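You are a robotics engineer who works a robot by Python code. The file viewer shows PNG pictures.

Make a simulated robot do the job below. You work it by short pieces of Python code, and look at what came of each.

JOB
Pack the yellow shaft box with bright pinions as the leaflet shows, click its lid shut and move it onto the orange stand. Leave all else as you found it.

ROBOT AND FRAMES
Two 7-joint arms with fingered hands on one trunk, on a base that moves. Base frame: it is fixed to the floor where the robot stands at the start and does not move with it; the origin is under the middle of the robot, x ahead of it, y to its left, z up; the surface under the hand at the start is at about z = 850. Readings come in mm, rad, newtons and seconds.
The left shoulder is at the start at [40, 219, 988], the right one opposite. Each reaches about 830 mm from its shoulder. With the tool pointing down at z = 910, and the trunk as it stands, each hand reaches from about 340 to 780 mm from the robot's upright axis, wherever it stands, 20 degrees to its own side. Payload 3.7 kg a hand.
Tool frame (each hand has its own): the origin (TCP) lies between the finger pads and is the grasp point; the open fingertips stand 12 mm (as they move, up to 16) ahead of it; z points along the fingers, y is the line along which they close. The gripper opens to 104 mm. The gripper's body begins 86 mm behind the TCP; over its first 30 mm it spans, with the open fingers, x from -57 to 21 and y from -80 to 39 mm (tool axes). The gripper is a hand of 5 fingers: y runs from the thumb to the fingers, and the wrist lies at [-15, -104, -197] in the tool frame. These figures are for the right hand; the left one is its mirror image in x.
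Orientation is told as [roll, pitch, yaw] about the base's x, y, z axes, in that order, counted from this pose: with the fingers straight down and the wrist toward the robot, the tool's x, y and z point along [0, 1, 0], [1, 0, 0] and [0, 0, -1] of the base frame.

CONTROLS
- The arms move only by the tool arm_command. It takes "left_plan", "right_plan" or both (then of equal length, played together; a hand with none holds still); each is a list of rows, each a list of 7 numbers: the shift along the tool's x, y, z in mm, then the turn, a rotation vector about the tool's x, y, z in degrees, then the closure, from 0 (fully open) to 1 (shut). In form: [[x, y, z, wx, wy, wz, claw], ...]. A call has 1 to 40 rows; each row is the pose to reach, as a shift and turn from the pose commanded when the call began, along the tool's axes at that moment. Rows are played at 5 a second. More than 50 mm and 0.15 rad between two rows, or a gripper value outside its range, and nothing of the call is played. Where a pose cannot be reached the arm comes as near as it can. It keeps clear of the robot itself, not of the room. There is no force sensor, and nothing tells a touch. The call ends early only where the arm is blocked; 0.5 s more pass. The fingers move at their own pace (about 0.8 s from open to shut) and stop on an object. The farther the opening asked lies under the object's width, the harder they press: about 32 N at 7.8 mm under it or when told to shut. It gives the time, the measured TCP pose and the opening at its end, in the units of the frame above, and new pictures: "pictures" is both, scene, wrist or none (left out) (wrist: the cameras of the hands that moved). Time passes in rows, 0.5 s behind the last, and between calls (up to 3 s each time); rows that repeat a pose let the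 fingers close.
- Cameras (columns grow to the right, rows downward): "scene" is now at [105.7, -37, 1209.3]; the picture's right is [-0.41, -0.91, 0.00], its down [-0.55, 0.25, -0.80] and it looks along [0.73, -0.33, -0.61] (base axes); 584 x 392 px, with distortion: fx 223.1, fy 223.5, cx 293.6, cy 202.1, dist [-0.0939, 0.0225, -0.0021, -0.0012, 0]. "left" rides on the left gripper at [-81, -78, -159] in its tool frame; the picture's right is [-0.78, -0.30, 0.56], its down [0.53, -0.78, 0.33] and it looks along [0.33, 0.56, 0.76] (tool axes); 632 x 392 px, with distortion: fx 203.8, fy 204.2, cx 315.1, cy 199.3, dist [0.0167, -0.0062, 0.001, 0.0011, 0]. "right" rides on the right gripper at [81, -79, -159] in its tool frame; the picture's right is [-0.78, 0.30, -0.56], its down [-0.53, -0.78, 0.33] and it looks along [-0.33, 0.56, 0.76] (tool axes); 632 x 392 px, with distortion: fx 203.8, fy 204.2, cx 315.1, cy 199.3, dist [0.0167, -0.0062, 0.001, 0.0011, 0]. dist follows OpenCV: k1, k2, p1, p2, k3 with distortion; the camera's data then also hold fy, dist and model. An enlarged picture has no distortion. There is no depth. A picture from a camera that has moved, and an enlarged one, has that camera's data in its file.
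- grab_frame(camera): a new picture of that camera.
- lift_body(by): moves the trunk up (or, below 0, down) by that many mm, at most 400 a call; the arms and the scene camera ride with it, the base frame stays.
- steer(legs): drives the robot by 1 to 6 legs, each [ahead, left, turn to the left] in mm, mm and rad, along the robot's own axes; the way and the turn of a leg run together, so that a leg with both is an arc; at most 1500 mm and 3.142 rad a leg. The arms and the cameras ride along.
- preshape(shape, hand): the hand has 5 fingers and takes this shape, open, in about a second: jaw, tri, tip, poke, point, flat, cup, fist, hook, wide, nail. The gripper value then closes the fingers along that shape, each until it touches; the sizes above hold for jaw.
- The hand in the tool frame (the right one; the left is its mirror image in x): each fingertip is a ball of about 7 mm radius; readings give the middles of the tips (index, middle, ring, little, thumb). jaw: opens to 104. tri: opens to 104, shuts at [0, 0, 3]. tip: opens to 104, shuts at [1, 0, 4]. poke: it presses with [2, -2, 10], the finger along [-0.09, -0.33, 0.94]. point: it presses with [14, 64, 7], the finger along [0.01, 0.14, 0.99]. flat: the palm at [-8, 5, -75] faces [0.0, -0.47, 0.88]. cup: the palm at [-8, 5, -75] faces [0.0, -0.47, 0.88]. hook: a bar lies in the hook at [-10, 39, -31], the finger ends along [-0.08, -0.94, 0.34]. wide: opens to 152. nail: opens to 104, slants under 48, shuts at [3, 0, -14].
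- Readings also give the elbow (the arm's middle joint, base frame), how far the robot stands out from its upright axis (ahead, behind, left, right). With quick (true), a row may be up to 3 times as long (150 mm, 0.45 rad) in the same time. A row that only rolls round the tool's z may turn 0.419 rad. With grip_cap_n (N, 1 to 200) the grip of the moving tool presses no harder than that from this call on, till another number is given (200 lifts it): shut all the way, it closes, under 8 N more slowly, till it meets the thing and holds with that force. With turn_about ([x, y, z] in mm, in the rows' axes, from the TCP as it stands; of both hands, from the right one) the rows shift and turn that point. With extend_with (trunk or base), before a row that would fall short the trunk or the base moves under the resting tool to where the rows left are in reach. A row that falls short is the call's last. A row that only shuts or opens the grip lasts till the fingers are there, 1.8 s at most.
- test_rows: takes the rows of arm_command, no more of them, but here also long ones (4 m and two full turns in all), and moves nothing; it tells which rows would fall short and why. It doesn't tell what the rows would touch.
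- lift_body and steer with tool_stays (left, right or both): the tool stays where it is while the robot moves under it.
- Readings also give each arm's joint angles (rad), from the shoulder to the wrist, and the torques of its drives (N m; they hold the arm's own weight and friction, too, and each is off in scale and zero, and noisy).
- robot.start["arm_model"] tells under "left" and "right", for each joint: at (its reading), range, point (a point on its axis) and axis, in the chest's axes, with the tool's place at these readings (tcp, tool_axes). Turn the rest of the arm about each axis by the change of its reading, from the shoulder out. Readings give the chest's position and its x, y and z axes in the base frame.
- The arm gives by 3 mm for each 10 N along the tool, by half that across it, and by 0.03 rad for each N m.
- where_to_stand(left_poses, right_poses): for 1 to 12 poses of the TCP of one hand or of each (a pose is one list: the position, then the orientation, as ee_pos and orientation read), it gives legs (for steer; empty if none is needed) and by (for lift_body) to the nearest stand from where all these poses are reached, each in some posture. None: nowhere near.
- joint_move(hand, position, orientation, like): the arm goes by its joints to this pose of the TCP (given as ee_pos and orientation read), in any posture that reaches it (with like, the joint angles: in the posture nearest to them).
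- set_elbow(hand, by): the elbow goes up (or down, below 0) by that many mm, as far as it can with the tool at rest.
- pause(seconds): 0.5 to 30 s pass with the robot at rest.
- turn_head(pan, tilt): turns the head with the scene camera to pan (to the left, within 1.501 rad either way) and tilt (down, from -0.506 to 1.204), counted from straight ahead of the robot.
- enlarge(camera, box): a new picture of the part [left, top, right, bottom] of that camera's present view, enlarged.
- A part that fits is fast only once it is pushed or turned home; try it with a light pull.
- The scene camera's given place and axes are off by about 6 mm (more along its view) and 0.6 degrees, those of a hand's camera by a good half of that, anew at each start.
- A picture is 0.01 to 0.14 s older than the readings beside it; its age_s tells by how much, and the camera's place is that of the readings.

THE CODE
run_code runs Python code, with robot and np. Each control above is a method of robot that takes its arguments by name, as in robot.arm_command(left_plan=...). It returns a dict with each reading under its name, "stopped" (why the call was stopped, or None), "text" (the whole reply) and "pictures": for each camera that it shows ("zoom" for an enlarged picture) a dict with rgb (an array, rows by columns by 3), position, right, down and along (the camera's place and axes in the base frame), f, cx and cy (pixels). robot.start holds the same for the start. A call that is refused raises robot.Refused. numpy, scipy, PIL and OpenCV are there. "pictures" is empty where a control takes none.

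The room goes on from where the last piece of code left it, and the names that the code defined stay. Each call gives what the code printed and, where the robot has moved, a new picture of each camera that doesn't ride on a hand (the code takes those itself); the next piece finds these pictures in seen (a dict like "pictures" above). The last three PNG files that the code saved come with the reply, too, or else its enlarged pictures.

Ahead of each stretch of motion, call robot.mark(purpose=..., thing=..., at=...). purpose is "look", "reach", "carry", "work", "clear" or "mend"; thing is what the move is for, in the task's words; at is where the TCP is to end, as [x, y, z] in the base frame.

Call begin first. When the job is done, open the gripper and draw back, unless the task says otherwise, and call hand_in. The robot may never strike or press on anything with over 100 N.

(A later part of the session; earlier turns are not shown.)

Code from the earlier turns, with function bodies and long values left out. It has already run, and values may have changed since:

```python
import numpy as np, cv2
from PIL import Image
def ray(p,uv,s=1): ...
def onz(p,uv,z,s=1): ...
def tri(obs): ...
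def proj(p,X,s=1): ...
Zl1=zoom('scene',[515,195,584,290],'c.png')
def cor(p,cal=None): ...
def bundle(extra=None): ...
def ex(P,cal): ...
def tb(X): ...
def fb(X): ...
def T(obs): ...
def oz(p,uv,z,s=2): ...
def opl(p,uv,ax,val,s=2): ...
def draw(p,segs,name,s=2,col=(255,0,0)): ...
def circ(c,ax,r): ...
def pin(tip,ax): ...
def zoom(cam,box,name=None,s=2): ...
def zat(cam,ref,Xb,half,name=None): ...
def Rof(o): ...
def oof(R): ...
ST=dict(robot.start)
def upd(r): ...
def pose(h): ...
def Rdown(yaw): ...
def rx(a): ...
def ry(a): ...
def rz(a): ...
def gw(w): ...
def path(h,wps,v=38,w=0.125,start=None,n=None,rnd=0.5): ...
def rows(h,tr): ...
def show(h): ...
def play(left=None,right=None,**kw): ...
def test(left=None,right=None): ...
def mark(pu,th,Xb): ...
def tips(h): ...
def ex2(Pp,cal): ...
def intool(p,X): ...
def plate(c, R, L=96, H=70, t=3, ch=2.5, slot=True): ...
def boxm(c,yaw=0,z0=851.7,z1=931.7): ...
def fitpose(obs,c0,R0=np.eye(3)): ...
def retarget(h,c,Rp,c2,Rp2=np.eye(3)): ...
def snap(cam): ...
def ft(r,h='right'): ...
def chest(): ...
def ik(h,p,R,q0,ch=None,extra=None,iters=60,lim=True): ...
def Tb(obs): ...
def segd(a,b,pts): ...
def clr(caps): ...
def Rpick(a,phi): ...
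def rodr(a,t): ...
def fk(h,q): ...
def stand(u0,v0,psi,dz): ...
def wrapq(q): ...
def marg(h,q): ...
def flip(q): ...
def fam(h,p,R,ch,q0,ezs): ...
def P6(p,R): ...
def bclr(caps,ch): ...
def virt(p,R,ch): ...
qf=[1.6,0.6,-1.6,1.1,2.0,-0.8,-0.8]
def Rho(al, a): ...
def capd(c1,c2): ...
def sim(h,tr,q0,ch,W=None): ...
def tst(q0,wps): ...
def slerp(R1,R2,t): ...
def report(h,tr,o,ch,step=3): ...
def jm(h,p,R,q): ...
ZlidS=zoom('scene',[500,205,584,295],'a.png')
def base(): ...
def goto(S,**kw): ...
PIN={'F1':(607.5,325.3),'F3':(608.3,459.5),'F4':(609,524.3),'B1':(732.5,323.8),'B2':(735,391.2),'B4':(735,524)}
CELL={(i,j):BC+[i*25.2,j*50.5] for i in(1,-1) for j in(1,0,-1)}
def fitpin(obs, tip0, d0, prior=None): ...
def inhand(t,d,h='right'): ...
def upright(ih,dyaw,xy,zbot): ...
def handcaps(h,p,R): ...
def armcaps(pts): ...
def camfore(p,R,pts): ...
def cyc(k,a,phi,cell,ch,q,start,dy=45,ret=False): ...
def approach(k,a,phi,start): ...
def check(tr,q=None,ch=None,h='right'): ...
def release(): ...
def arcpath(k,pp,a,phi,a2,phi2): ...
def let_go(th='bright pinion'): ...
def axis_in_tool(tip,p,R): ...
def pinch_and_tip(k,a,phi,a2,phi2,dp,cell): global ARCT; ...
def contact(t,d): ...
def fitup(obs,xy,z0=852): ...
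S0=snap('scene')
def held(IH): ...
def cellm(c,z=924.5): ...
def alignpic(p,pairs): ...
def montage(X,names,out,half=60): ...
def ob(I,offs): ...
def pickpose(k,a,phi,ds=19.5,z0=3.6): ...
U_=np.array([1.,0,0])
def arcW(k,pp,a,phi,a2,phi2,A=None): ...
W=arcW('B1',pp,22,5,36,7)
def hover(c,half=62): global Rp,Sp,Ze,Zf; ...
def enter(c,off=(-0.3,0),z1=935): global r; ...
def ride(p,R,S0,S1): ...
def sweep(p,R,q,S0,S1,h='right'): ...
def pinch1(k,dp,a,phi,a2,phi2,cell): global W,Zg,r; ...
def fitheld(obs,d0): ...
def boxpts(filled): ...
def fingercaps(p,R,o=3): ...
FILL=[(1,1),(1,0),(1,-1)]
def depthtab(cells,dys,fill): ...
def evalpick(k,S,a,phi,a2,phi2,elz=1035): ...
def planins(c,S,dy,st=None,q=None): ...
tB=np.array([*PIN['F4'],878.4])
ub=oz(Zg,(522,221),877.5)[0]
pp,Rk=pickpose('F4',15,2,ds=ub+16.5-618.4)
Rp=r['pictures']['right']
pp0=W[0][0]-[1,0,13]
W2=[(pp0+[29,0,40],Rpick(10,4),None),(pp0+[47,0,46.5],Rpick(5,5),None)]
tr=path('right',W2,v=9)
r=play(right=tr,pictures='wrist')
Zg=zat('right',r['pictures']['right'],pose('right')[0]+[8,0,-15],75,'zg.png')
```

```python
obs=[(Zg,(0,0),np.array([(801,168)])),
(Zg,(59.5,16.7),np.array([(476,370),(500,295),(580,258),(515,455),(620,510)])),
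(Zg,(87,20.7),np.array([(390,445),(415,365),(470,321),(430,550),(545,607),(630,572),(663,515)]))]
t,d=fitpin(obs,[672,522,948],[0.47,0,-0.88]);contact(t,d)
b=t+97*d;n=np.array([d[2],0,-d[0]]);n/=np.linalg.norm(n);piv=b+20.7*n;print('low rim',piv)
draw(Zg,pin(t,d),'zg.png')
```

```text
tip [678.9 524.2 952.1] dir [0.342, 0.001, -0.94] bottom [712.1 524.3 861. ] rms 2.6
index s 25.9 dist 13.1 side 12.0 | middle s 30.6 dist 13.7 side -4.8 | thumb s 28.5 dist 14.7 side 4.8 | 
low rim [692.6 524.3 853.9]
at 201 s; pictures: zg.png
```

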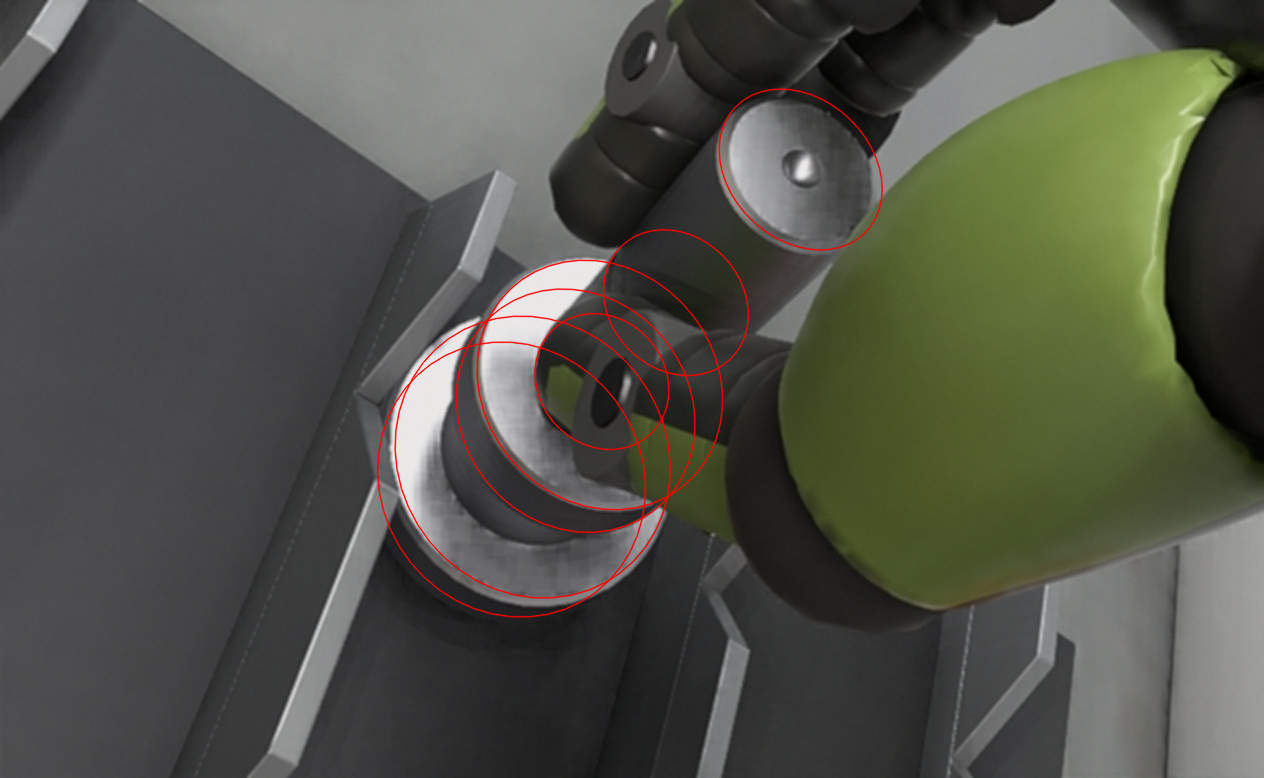

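```python
p,R=pose('right');rel=p-piv
def about(th): return piv+ry(th)@rel
print(about(10),about(20))
Rg=Rpick(8,4)
X=np.array([713.3,523.8,936.]);pg=X-Rg@np.array([0,0,3.5])+[0,-1,0]
tr=path('right',[(about(10),R,None),(about(20),R,None)],v=9)
tr+=[(tr[-1][0],R,gw(25))]
tr+=path('right',[(pg,Rg,gw(27))],start=tr[-1],v=12)
check(tr);mark('mend','bright pinion',pg)
r=play(right=tr,pictures='wrist');print(ft(r))
tU=np.array([713.3,523.8,952.]);D_=np.array([0,0,-1.])
Zg=zat('right',r['pictures']['right'],pose('right')[0]+[2,0,-25],75);draw(Zg,pin(tU,D_),'zg.png');contact(tU,D_)
```

```text
[697.1 521.5 927. ] [709.7 521.5 925.1]
n 9 arm 55@8 hand 64@0 err 0.000 marg 0.78 q4min 0.97 elz 1035-1047 tops 42 cf 26 body 383
right pos [711.5 522.4 939.8] x [-0.991, 0.009, -0.132] z [0.133, 0.069, -0.989] w 27.5 elbow [ 511.9  192.  1050.7] q [1.55, 0.7, -1.19, 0.99, 1.69, -1.22, -0.7]
   err [-1.3 -0.1  0.3] [0.  0.4 0. ]
(27.5, [[8.7, 20.1, 4.4], [-8.6, 20.7, 4.3], [0.2, -21.7, 3.2]])
index s 16.3 dist 21.4 side 9.8 | middle s 13.9 dist 20.8 side -7.3 | thumb s 16.9 dist 22.8 side 1.5 |
at 204 s; pictures: scene, zg.png
```

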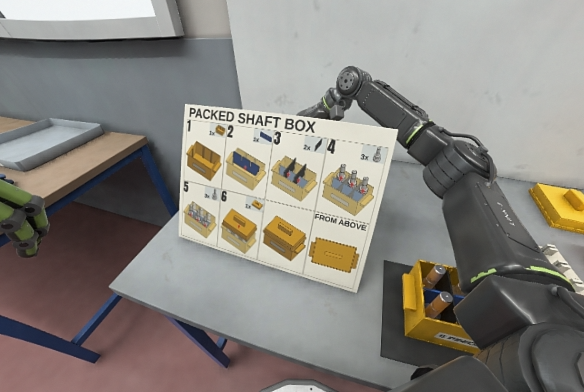

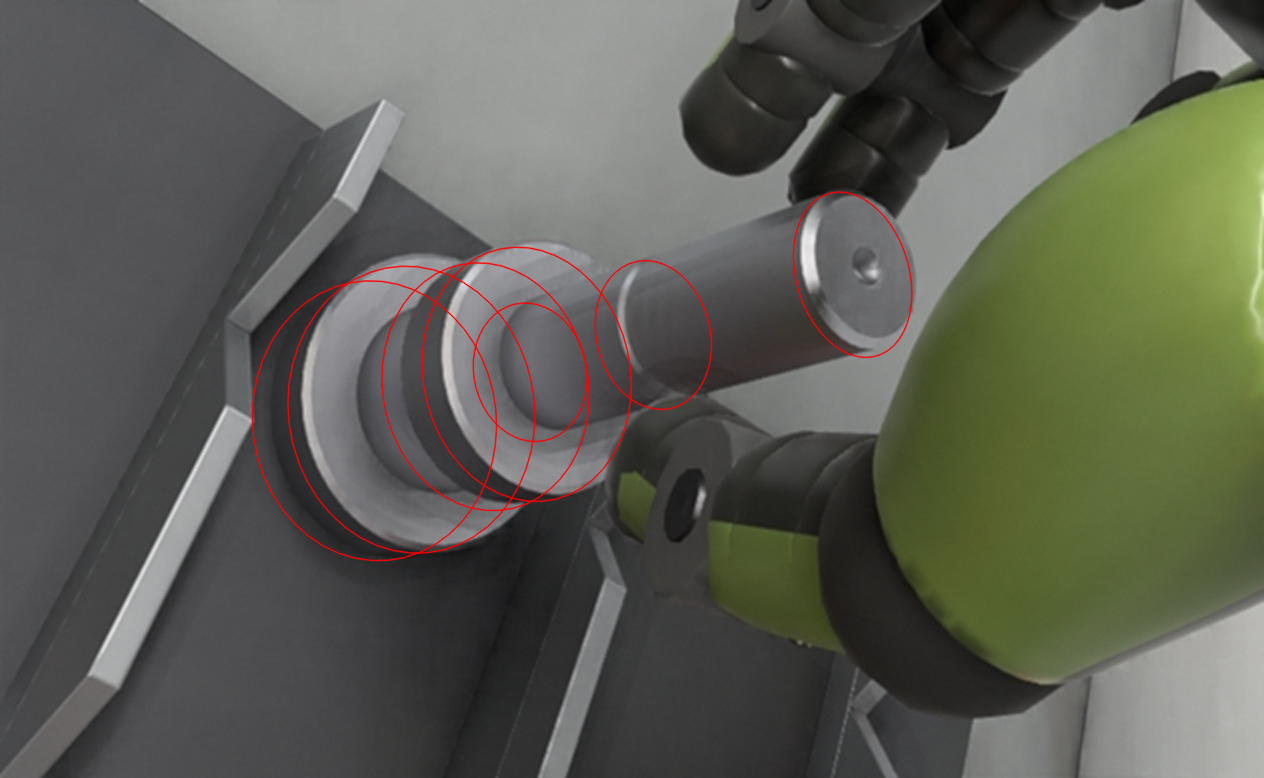

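```python
obs=[(Zg,(0,0),np.array([(866,265)])),
(Zg,(59.5,16.7),np.array([(441,355),(468,270),(535,240),(475,450),(555,495),(595,262),(600,478)])),
(Zg,(87,20.7),np.array([(302,390),(335,295),(420,254),(345,500),(435,547),(505,522)]))]
for z0 in(854,855,856,857): fitup(obs,[714,524],z0)
t,d=fitpin(obs,tU,D_);contact(t,d)
print(oz(Zg,(225,405),877.5),oz(Zg,(335,197),877.5),opl(Zg,(225,318),0,oz(Zg,(225,405),877.5)[0]))
```

```text
[715.8 526.7] 1.6045637011019815
[715.3 526.2] 1.9743840365550014
[714.7 525.7] 2.6402633915710063
[714.2 525.2] 3.4428404209960615
tip [715.1 526.  951.6] dir [0.007, 0.007, -1.0] bottom [715.7 526.6 854.6] rms 1.5
index s 15.9 dist 20.4 side 11.7 | middle s 13.6 dist 18.1 side -5.5 | thumb s 16.3 dist 25.3 side 3.4 | 
[683.6 505.3 877.5] [684.1 536.9 877.5] [683.6 521.3 862. ]
at 204 s; pictures: none, as the robot has not moved
```

```python
p,R=pose('right');pg=p+[4.2,2.6,-0.5]
mark('reach','bright pinion',pg)
r=play(right=[(p+[2.5,1.5,0],R,gw(27)),(pg,R,gw(25)),(pg,R,1.0)],grip_cap_n=10);print(ft(r))
f=np.array(r['right_fingertips'])
if abs(f[0,1]-f[1,1])<5 and f[0,1]>9:
    mark('carry','bright pinion',[*CELL[(-1,0)],938])
    p,R=pose('right')
    r=play(right=path('right',[(p+[0,0,26],R,None),(p+[0,-4,58],Rpick(11,5),None)],v=17),pictures='wrist');print(ft(r))
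    Zg=zat('right',r['pictures']['right'],pose('right')[0]+[2,0,-25],75,'zg.png')
```

```text
right pos [714.8 525.8 938.5] x [-0.991, 0.009, -0.132] z [0.133, 0.069, -0.989] w 11.1 elbow [ 511.6  197.4 1049.7] q [1.56, 0.67, -1.19, 0.95, 1.69, -1.22, -0.73]
   err [-0.9  0.7 -0.8] [0. 0. 0.]
(11.1, [[8.5, 7.0, 2.8], [-9.1, 9.9, 4.1], [0.0, -16.3, 3.0]])
at 206 s; pictures: scene
```

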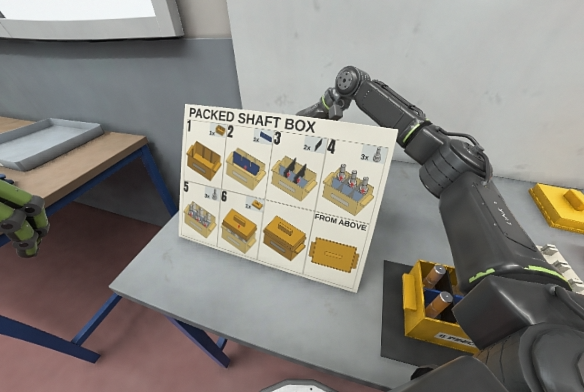

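```python
Rp=snap('right');Zg=zat('right',Rp,pose('right')[0]+[2,0,-25],75);draw(Zg,pin([715.3,526.2,952],D_)+[[x] for x in tips('right')[[0,1,4]]],'zg.png')
```

```text
at 206 s; pictures: zg.png
```

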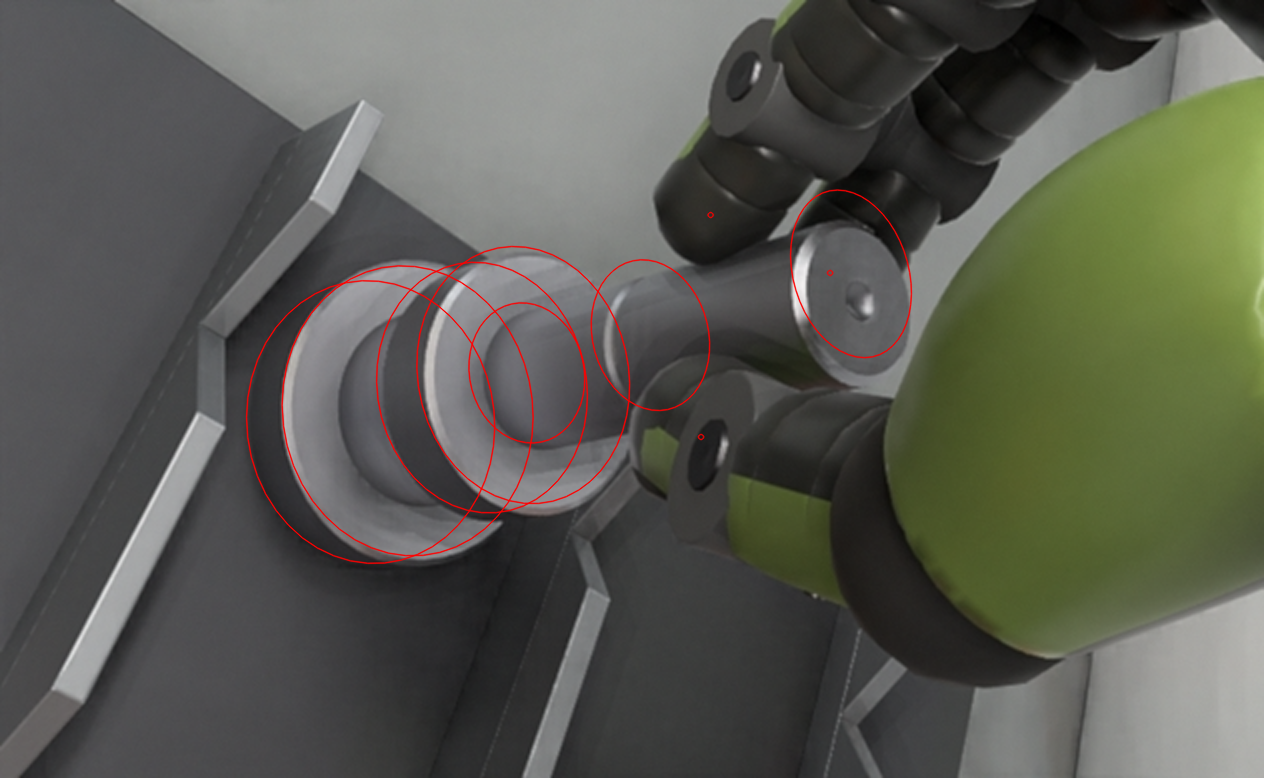

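```python
mark('carry','bright pinion',[*CELL[(-1,0)],938])
p,R=pose('right')
tr=path('right',[(p+[0,0,10],R,None),(p+[0,-1,30],R,None),(p+[0,-4,58],Rpick(11,5),None)],v=14);check(tr)
r=play(right=tr,pictures='wrist');print(ft(r))
Zg=zat('right',r['pictures']['right'],pose('right')[0]+[2,0,-25],75,'zg.png')
```

```text
n 6 arm 41@3 hand 70@5 err 0.000 marg 0.73 q4min 0.90 elz 1053-1075 tops 48 cf 25 body 397
right pos [715.5 521.9 996.5] x [-0.981, 0.018, -0.191] z [0.192, 0.087, -0.978] w 10.7 elbow [ 509.   192.3 1076.3] q [1.64, 0.68, -1.16, 0.98, 1.65, -1.27, -0.69]
   err [0.7 0.1 0. ] [ 0.1 -0.1 -0.1]
(10.7, [[7.5, 6.9, 4.6], [-9.1, 9.9, 4.1], [-1.3, -16.5, 3.3]])
at 207 s; pictures: scene, zg.png
```

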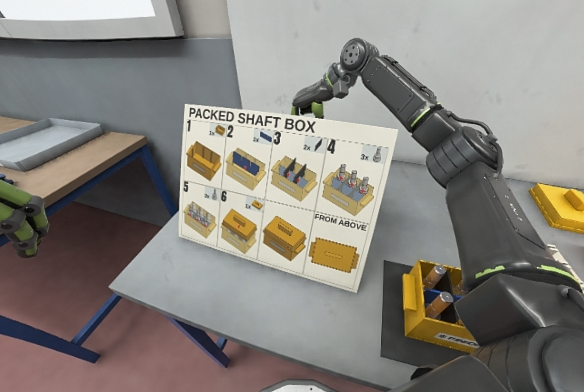

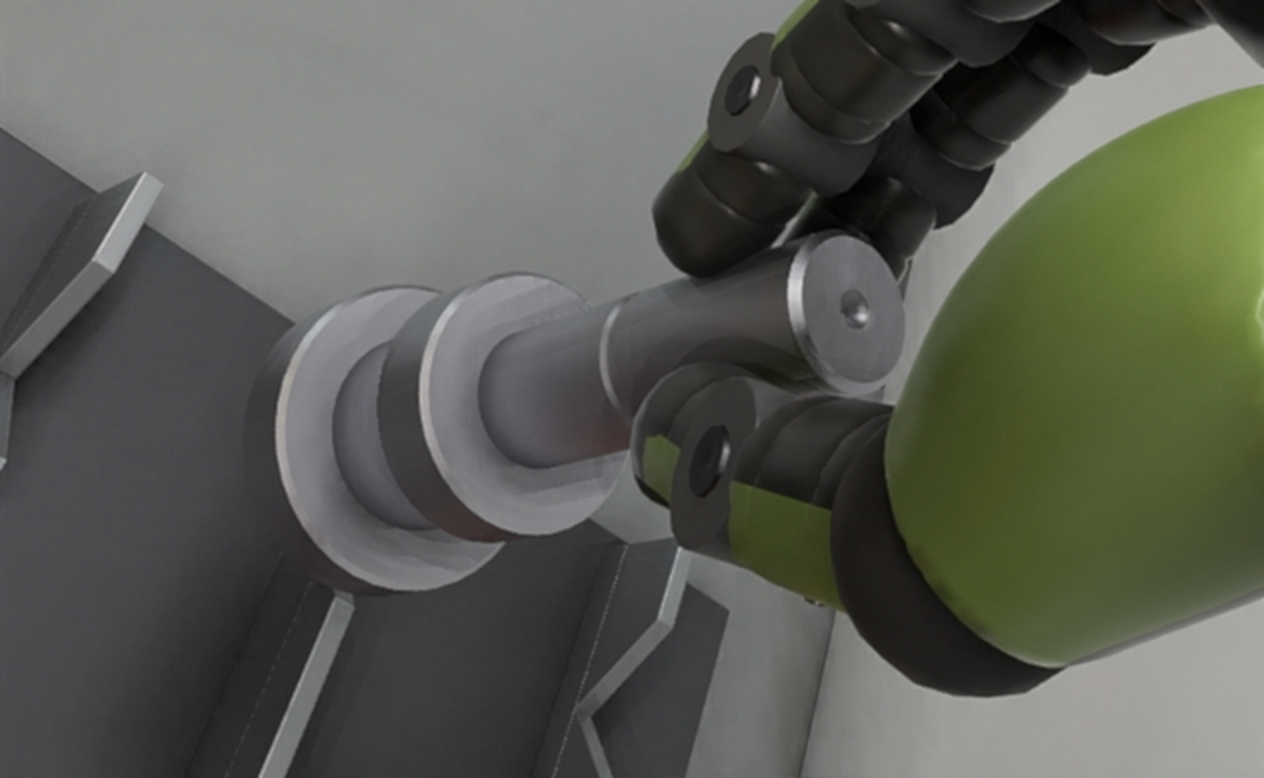

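```python
obs=[(Zg,(0,0),np.array([(855,309)])),
(Zg,(59.5,16.7),np.array([(419,385),(447,305),(520,272),(452,485),(535,536),(580,298),(605,498)])),
(Zg,(87,20.7),np.array([(275,425),(310,325),(400,286),(318,540),(410,590),(480,565)]))]
t,d=fitheld(obs,[0.0,0,-1]);IH=inhand(t,d);print(IH[:2],t+97*d)
FILL.append((-1,-1))
depthtab([(-1,0)],(0,10,20,30,40),FILL)
for S in [(-10,150,14),(0,110,8),(0,70,4)]:
    for dy in (15,25,35): planins((-1,0),S,dy)
Sp=snap('scene');ZL1=zat('scene',Sp,[730,-255,880],50,'zl1.png')
```

```text
tip [ 717.1  518.4 1008.8] dir [0.056, 0.024, -0.998] bottom [722.6 520.7 912. ] rms 2.4
scale 1.008 [ 718.   519.2 1007.9]
index s 16.4 dist 13.9 side 9.9 | middle s 13.5 dist 14.0 side -6.4 | thumb s 15.5 dist 13.9 side 1.4 | 
(array([ -4.7,  -1.7, -10.9]), array([ 0.1, -0.1,  1. ])) [723.4 521.5 911.1]
(-1, 0) [(0, np.float64(0.0)), (10, np.float64(0.0)), (20, np.float64(0.0)), (30, np.float64(2.0)), (40, np.float64(3.0))]
(-1, 0) [-10 150  14] 15 [696.  48. 996.] n 18 arm 210@0 hand 138@0 err 0.000 marg 0.21 q4min 1.01 elz 1036-1086 tops 79 cf 26 body 87
    [1.48, 0.93, -1.12, 2.31, 1.8, -1.16, -0.23]
(-1, 0) [-10 150  14] 25 [696.  48. 996.] n 18 arm 209@0 hand 138@0 err 0.000 marg 0.28 q4min 1.00 elz 1028-1079 tops 69 cf 21 body 112
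    [1.44, 0.9, -1.09, 2.23, 1.92, -1.21, -0.45]
(-1, 0) [-10 150  14] 35 [696.  48. 996.] n 18 arm 208@0 hand 138@0 err 0.000 marg 0.35 q4min 1.00 elz 1021-1074 tops 58 cf 12 body 138
    [1.41, 0.86, -1.07, 2.16, 2.01, -1.29, -0.65]
(-1, 0) [  0 110   8] 15 [691. -65. 996.] n 19 arm 224@0 hand 141@0 err 0.000 marg 0.32 q4min 1.00 elz 1041-1097 tops 71 cf 26 body 83
    [1.52, 0.65, -1.2, 2.2, 1.72, -1.15, -0.16]
(-1, 0) [  0 110   8] 25 [691. -65. 996.] n 19 arm 223@0 hand 140@18 err 0.000 marg 0.39 q4min 1.00 elz 1031-1089 tops 61 cf 21 body 106
    [1.48, 0.63, -1.16, 2.12, 1.84, -1.2, -0.4]
(-1, 0) [  0 110   8] 35 [691. -65. 996.] n 19 arm 222@0 hand 140@18 err 0.000 marg 0.47 q4min 0.99 elz 1022-1083 tops 51 cf 12 body 129
    [1.45, 0.59, -1.14, 2.05, 1.94, -1.28, -0.61]
(-1, 0) [ 0 70  4] 15 [ 678. -153.  996.] n 21 arm 242@0 hand 141@20 err 0.000 marg 0.45 q4min 0.99 elz 1047-1105 tops 75 cf 26 body 90
    [1.55, 0.44, -1.25, 2.06, 1.67, -1.13, -0.15]
(-1, 0) [ 0 70  4] 25 [ 678. -153.  996.] n 21 arm 241@0 hand 140@20 err 0.000 marg 0.52 q4min 0.99 elz 1036-1096 tops 64 cf 21 body 111
    [1.51, 0.42, -1.22, 1.99, 1.79, -1.18, -0.4]
(-1, 0) [ 0 70  4] 35 [ 678. -153.  996.] n 21 arm 241@0 hand 140@20 err 0.000 marg 0.50 q4min 0.98 elz 1027-1090 tops 55 cf 12 body 134
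    [1.48, 0.38, -1.19, 1.91, 1.9, -1.26, -0.62]
at 207 s; pictures: zl1.png
```

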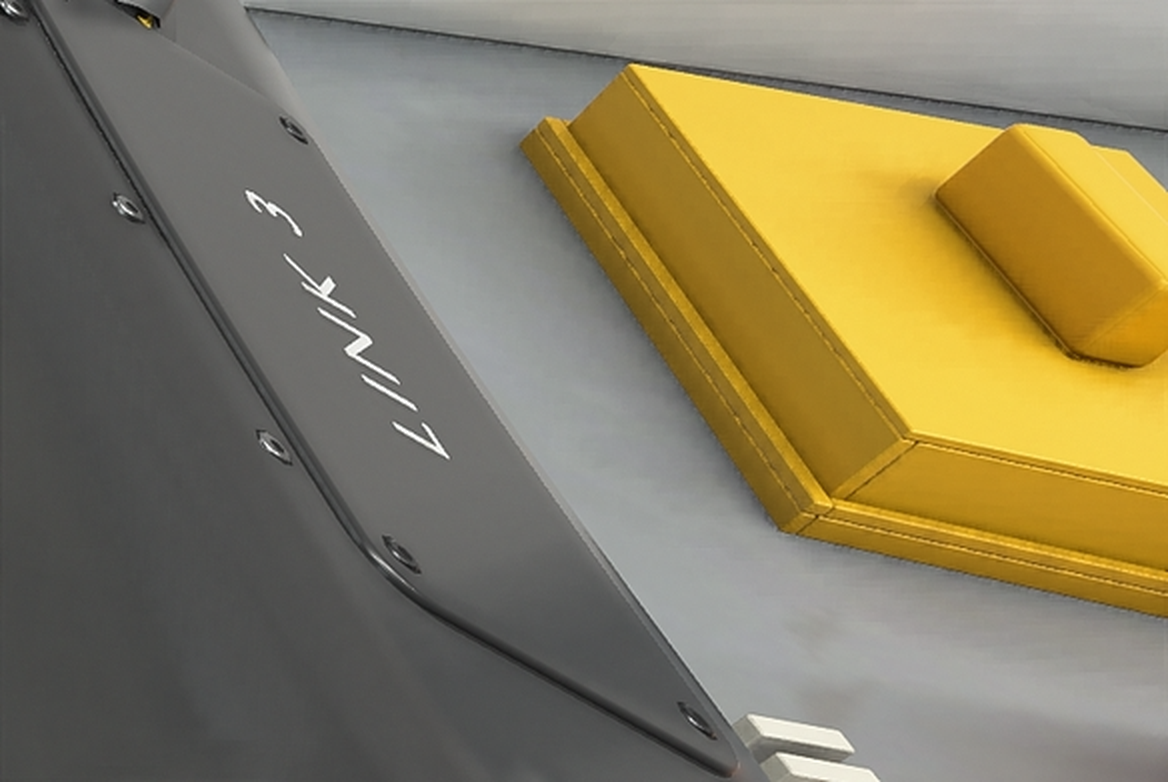

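```python
def sv(p,name): 
    im=Image.fromarray(p['rgb']);im.resize((im.width*2,im.height*2),Image.LANCZOS).save(name)
for n in ('ZlidS','Zl1'):
    print(n,globals()[n].get('cam'),tb(globals()[n]['position']));globals()[n].setdefault('cam','scene');sv(globals()[n],n+'.png')
print(tb(ZL1['position']))
```

```text
ZlidS scene [  93.6   65.8 1272.1]
Zl1 scene [  93.7   65.7 1213.9]
[ 130.3  373.9 1262.2]
at 207 s; pictures: ZlidS.png, Zl1.png
```

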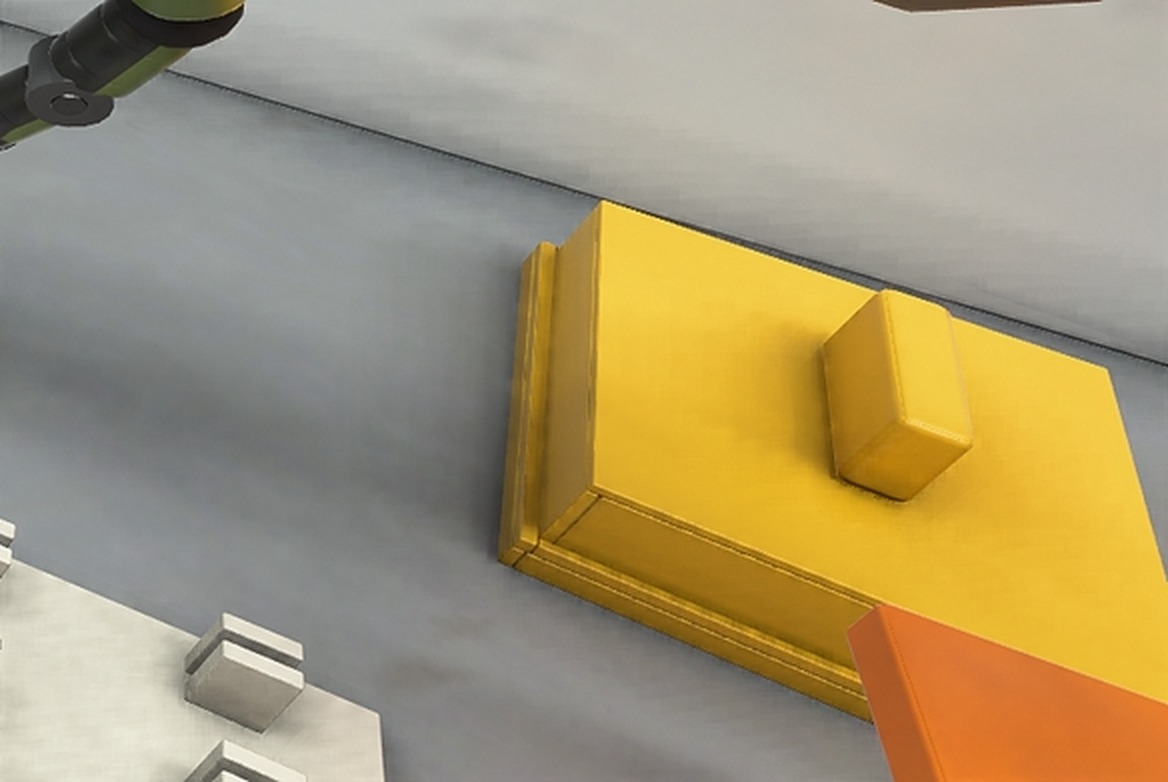

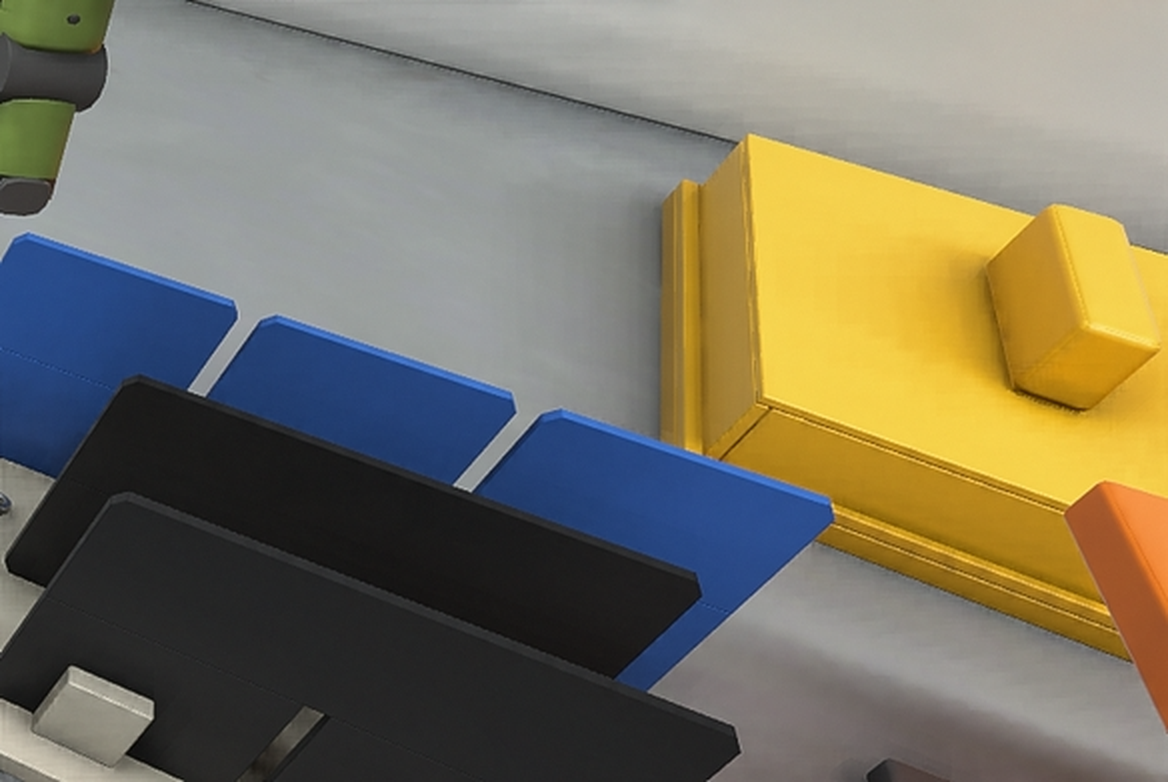

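```python
pts={'top back-left':[(603,201),(750,134),(631,64)],'top front-left':[(594,484),(763,397),(909,432)],'top back-right':[(1107,369),None,(1128,152)],
'foot front-left':[(500,561),None,(781,529)],'foot back-left':[(522,266),(663,204),(520,146)],'skirt top back-left':[(540,243),(683,181),(548,118)],
'handle top back-left':[(883,290),(1055,205),(1013,124)],'handle foot back-left':[(823,347),(987,267),(935,197)],'handle foot front-left':[(838,474),(1014,388),(1072,353)],'handle top front-left':[(903,420),(1087,325),(1165,282)],'handle top front-right':[(972,440),(1157,345),None]}
for k,v in pts.items():
    print(k,*T([(p_,uv) for p_,uv in zip((ZlidS,Zl1,ZL1),v) if uv]))
print('foot on table',oz(ZlidS,(500,561),849.5),oz(ZL1,(781,529),849.5),oz(ZlidS,(522,266),849.5),oz(ZL1,(520,146),849.5))
# orange stand from the stand-B picture
for uv in [(881,359),(1051,354),(936,458),(1167,456)]: print(oz(S0,uv,937.5))
```

```text
top back-left [ 824.6 -182.4  881.2] [0.1, 0.3, 0.3]
top front-left [ 671.6 -167.4  880.6] [0.4, 0.1, 0.5]
top back-right [ 814.1 -286.   881.2] [0.3, 0.3]
foot front-left [ 668.2 -163.5  847.9] [0.1, 0.1]
foot back-left [ 827.9 -178.6  847.8] [0.2, 0.4, 0.2]
skirt top back-left [ 827.2 -178.3  858.5] [0.1, 0.1, 0.1]
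handle top back-left [ 776.4 -224.4  905.6] [0.2, 0.4, 0.3]
handle foot back-left [ 773.8 -223.   883.3] [0.3, 0.3, 0.6]
handle foot front-left [ 711.7 -217.4  882.9] [0.6, 0.1, 0.5]
handle top front-left [ 711.8 -217.9  905.8] [0.0, 0.1, 0.1]
handle top front-right [ 718.3 -232.7  902.5] [0.1, 0.1]
foot on table [ 666.2 -162.7  849.5] [ 665.9 -161.2  849.5] [ 824.6 -177.7  849.5] [ 824.7 -176.1  849.5]
[ 580.6 -175.6  937.5]
[ 585.  -426.1  937.5]
[ 416.1 -147.4  937.5]
[ 405.3 -397.1  937.5]
at 207 s; pictures: none, as the robot has not moved
```

```python
LC=np.array([742.8,-226.7]);LY=-5.6
def lidpose(a,z=894): 
    R=rz(LY)@Rpick(a,0);return np.r_[LC,z]-3.5*R[:,2],R
for S in [(45,100,18),(48,70,18),(48,40,18),(40,60,24)]:
    for dy in (20,28): planins((-1,0),S,dy)
    for a in (10,18,25):
        p_,R_=lidpose(a);q,e,pts=ik('right',p_,R_,qf,stand(*S,59),extra=1090)
        q2,e2,pts2=ik('right',p_+[0,0,70],R_,q,stand(*S,59))
        print('   lid',a,np.round(q,2).tolist(),round(e,3),np.round(pts[3]),round(q2[3],2),round(e2,3))
```

```text
(-1, 0) [ 45 100  18] 20 [756.  48. 996.] n 20 arm 144@0 hand 79@0 err 0.000 marg 0.09 q4min 1.02 elz 1050-1103 tops 47 cf 27 body 33
    [1.56, 0.8, -1.18, 2.42, 1.7, -1.12, 0.03]
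(-1, 0) [ 45 100  18] 28 [756.  48. 996.] n 20 arm 143@0 hand 79@0 err 0.000 marg 0.15 q4min 1.01 elz 1042-1095 tops 38 cf 27 body 52
    [1.52, 0.79, -1.15, 2.37, 1.8, -1.14, -0.17]
   lid 10 [1.83, 0.69, -3.31, 0.25, 3.8, -1.57, -1.94] 0.002 [ 440. -217. 1090.] 0.11 0.063
   lid 18 [1.87, 1.04, -2.03, 0.73, 2.48, -1.27, -1.73] 0.0 [ 393. -296. 1090.] 0.61 0.0
   lid 25 [1.94, 1.15, -2.07, 0.94, 2.44, -1.09, -1.73] 0.0 [ 368. -323. 1090.] 0.87 0.0
(-1, 0) [48 70 18] 20 [759.  18. 996.] n 20 arm 141@0 hand 76@0 err 0.000 marg 0.15 q4min 1.02 elz 1055-1110 tops 52 cf 27 body 36
    [1.58, 0.68, -1.22, 2.36, 1.63, -1.12, 0.1]
(-1, 0) [48 70 18] 28 [759.  18. 996.] n 20 arm 140@0 hand 76@0 err 0.000 marg 0.20 q4min 1.01 elz 1046-1101 tops 43 cf 27 body 53
    [1.54, 0.67, -1.19, 2.31, 1.73, -1.13, -0.11]
   lid 10 [1.82, 0.9, -2.03, 0.55, 2.53, -1.41, -1.66] 0.0 [ 422. -289. 1090.] 0.36 0.0
   lid 18 [1.87, 1.06, -1.99, 0.87, 2.4, -1.2, -1.62] 0.0 [ 392. -331. 1090.] 0.77 0.0
   lid 25 [1.94, 1.16, -2.04, 1.05, 2.37, -1.03, -1.63] 0.0 [ 370. -354. 1090.] 0.99 0.0
(-1, 0) [48 40 18] 20 [759. -12. 996.] n 21 arm 140@0 hand 75@0 err 0.000 marg 0.22 q4min 1.01 elz 1059-1114 tops 57 cf 27 body 42
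    [1.6, 0.57, -1.26, 2.29, 1.58, -1.11, 0.13]
(-1, 0) [48 40 18] 28 [759. -12. 996.] n 21 arm 139@0 hand 75@0 err 0.000 marg 0.27 q4min 1.01 elz 1050-1105 tops 47 cf 27 body 57
    [1.56, 0.57, -1.23, 2.24, 1.69, -1.12, -0.08]
   lid 10 [1.82, 0.92, -1.96, 0.68, 2.44, -1.34, -1.56] 0.0 [ 419. -324. 1090.] 0.55 0.0
   lid 18 [1.87, 1.06, -1.95, 0.95, 2.36, -1.15, -1.54] 0.0 [ 393. -359. 1090.] 0.87 0.0
   lid 25 [1.92, 1.14, -2.01, 1.13, 2.31, -0.98, -1.54] 0.0 [ 374. -380. 1090.] 1.06 0.0
(-1, 0) [40 60 24] 20 [753.  82. 996.] n 20 arm 136@0 hand 84@0 err 0.000 marg 0.11 q4min 1.02 elz 1055-1108 tops 51 cf 27 body 38
    [1.58, 0.77, -1.21, 2.4, 1.61, -1.13, 0.15]
(-1, 0) [40 60 24] 28 [753.  82. 996.] n 20 arm 135@0 hand 84@0 err 0.000 marg 0.16 q4min 1.01 elz 1046-1099 tops 43 cf 27 body 52
    [1.54, 0.77, -1.18, 2.35, 1.72, -1.13, -0.06]
   lid 10 [1.89, 1.08, -2.04, 0.7, 2.45, -1.37, -1.6] 0.0 [ 420. -309. 1090.] 0.57 0.0
   lid 18 [2.0, 1.21, -2.09, 0.96, 2.37, -1.18, -1.59] 0.0 [ 392. -342. 1090.] 0.87 0.0
   lid 25 [2.13, 1.3, -2.23, 1.13, 2.34, -1.02, -1.61] 0.0 [ 371. -362. 1090.] 1.06 0.0
at 207 s; pictures: none, as the robot has not moved
```

```python
SL=(45,45,18)
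p,R=pose('right');q0=np.array(ST['right_joint angles']);sweep(p,R,q0,base(),SL)
r=goto(SL);print(ft(r))
Sp=r['pictures']['scene'];ZL2=zat('scene',Sp,[730,-235,880],45,'zl2.png')
tr=planins((-1,0),base(),27);print(test(right=tr)[:200])
```

```text
[([716.0, 522.0, 996.0], 46, 71, 58), ([728.0, 435.0, 996.0], 100, 81, 58), ([739.0, 347.0, 996.0], 128, 86, 66), ([747.0, 258.0, 996.0], 128, 77, 98), ([752.0, 170.0, 996.0], 129, 71, 86), ([755.0, 81.0, 996.0], 132, 67, 72), ([756.0, -7.0, 996.0], 138, 65, 74)]
leg [-119.4 -260.2] -0.346 -> [42.4 50.6 18.1] None 209.8
(8.1, [[7.5, 6.9, 4.6], [-9.1, 9.9, 4.1], [-1.2, -16.1, 2.0]])
(-1, 0) [42. 51. 18.] 27 [756.  -4. 998.] n 20 arm 144@0 hand 80@0 err 0.000 marg 0.25 q4min 1.00 elz 1048-1103 tops 45 cf 26 body 58
    [1.55, 0.61, -1.22, 2.26, 1.7, -1.13, -0.08]
every row is in reach
right fingertips at the last pose, as now bent (base frame): [[341.0, 49.0, 1023.0], [358.0, 55.0, 1025.0], [366.0, 37.0, 1096.0], [378.0, 37.0, 1102.0], [353.0, 28.0, 1023.0]]
at 210 s; pictures: scene, zl2.png
```

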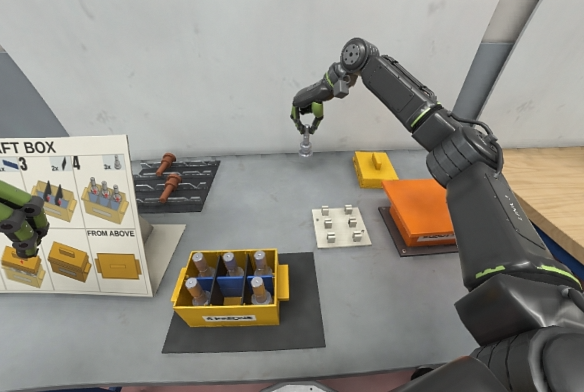

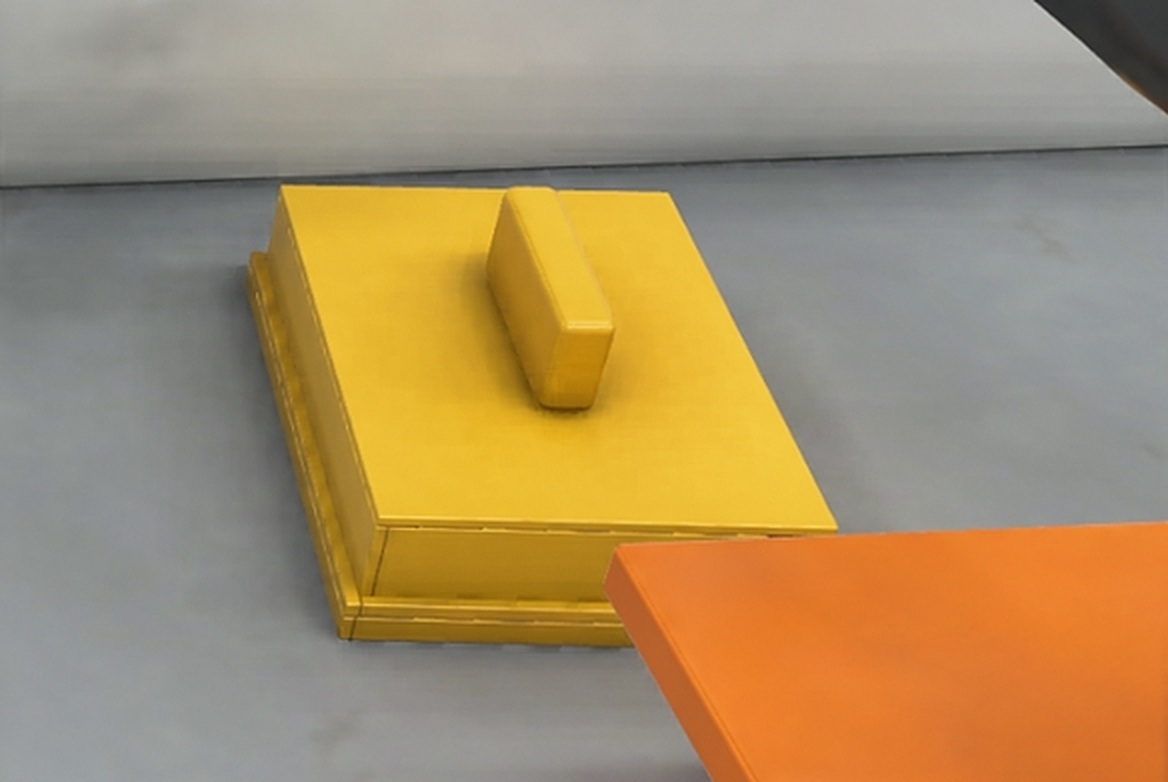

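```python
ZS2=zat('scene',Sp,[510,-260,920],70);ZT2=zat('scene',Sp,[347,120,910],62)
r=play(right=tr,pictures='both');print(ft(r));hover((-1,0))
```

```text
right pos [ 317.4  154.2 1028. ] x [-0.889, -0.436, -0.137] z [0.097, 0.114, -0.989] w 7.9 elbow [ 456.7 -205.2 1098.6] q [1.73, 0.56, -1.07, 2.14, 1.91, -1.26, -0.06]
   err [-0.6  1.2  0.3] [-0.3 -0.2 -0.1]
(7.9, [[9.1, 6.7, 3.8], [-9.1, 9.9, 4.1], [-0.1, -16.0, 3.5]])
[ 321.2  153.5 1039.3] [ 0. -0. -1.] [321.6 153.  942.3] cell [321.9 152.2]
at 214 s; pictures: scene, ze.png, zf.png
```

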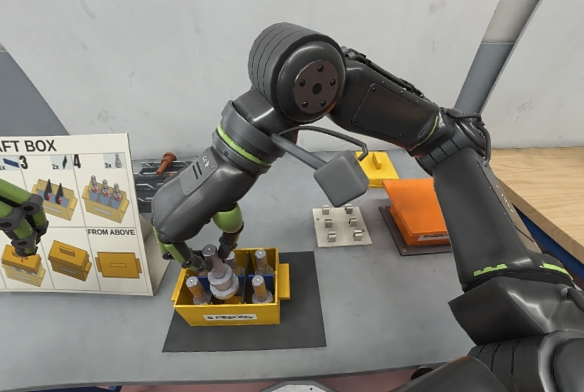

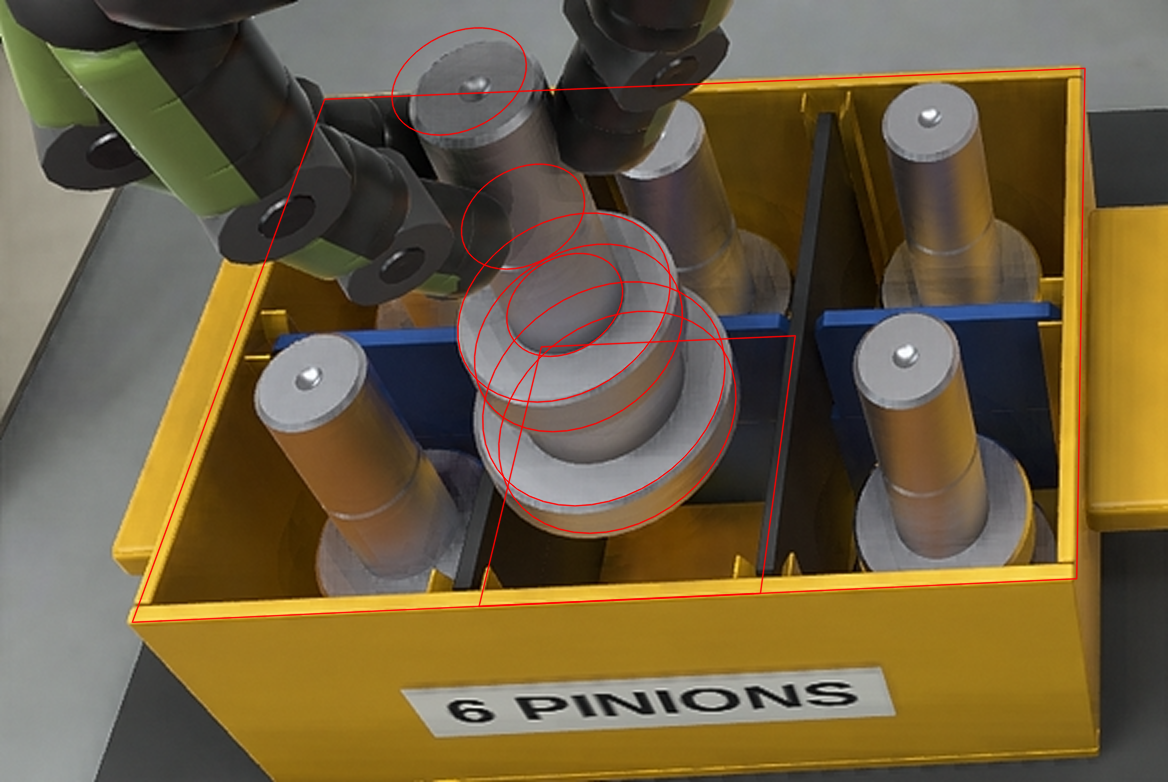

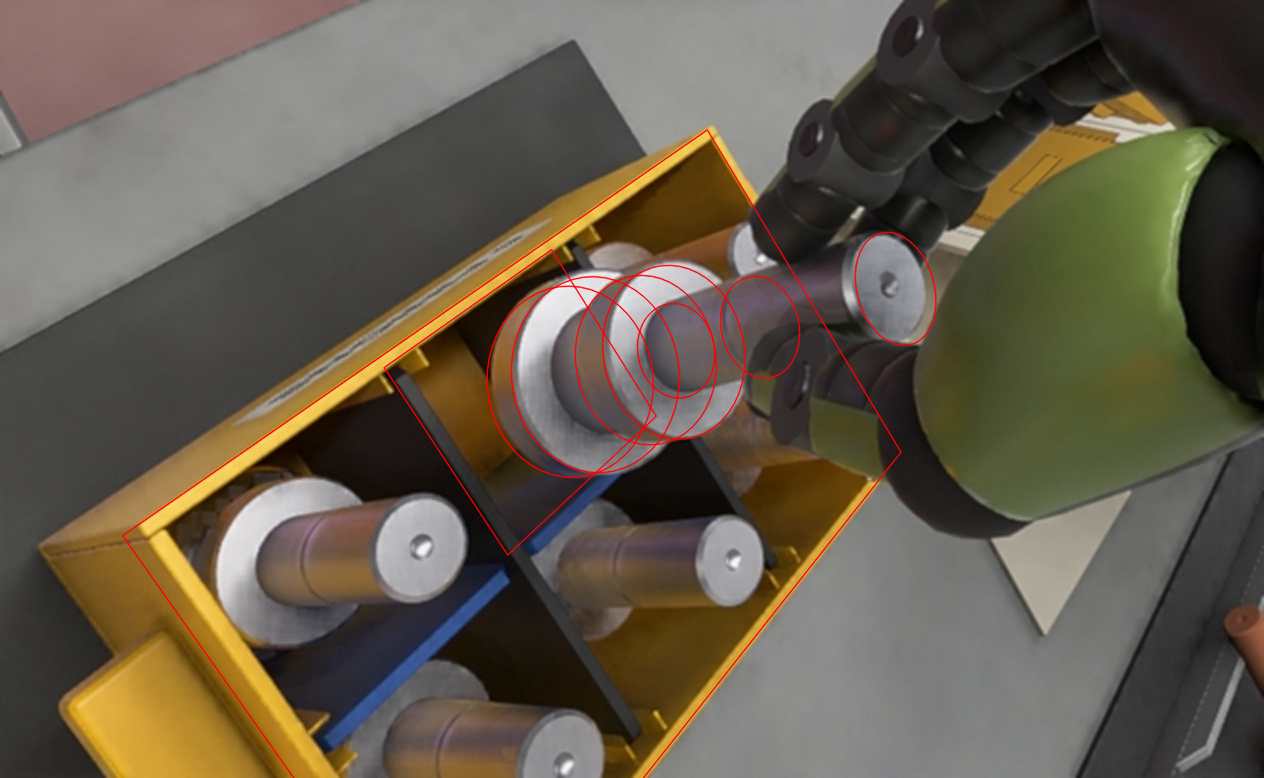

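```python
tm=np.array([320.8,152.3,1039]);dm=np.array([0.3,1.3,-97]);dm/=np.linalg.norm(dm)
IH=inhand(tm,dm);enter((-1,0),off=(0.7,0.3))
```

```text
[ 319.2  154.2 1021. ]
right pos [318.4 152.8 996.3] x [-0.889, -0.439, -0.13] z [0.094, 0.105, -0.99] w 8.0 elbow [ 460.5 -211.5 1083.8] q [1.68, 0.58, -1.13, 2.19, 1.85, -1.21, -0.06]
   err [-0.8 -1.4  0.3] [0.2 0.  0.1]
(8.0, [[9.1, 6.7, 3.8], [-9.1, 9.9, 4.1], [-0.1, -16.0, 3.5]])
[ 321.8  151.1 1007.3] [-0.  0. -1.] [321.8 151.4 910.3]
at 215 s; pictures: scene, ze.png, zf.png
```

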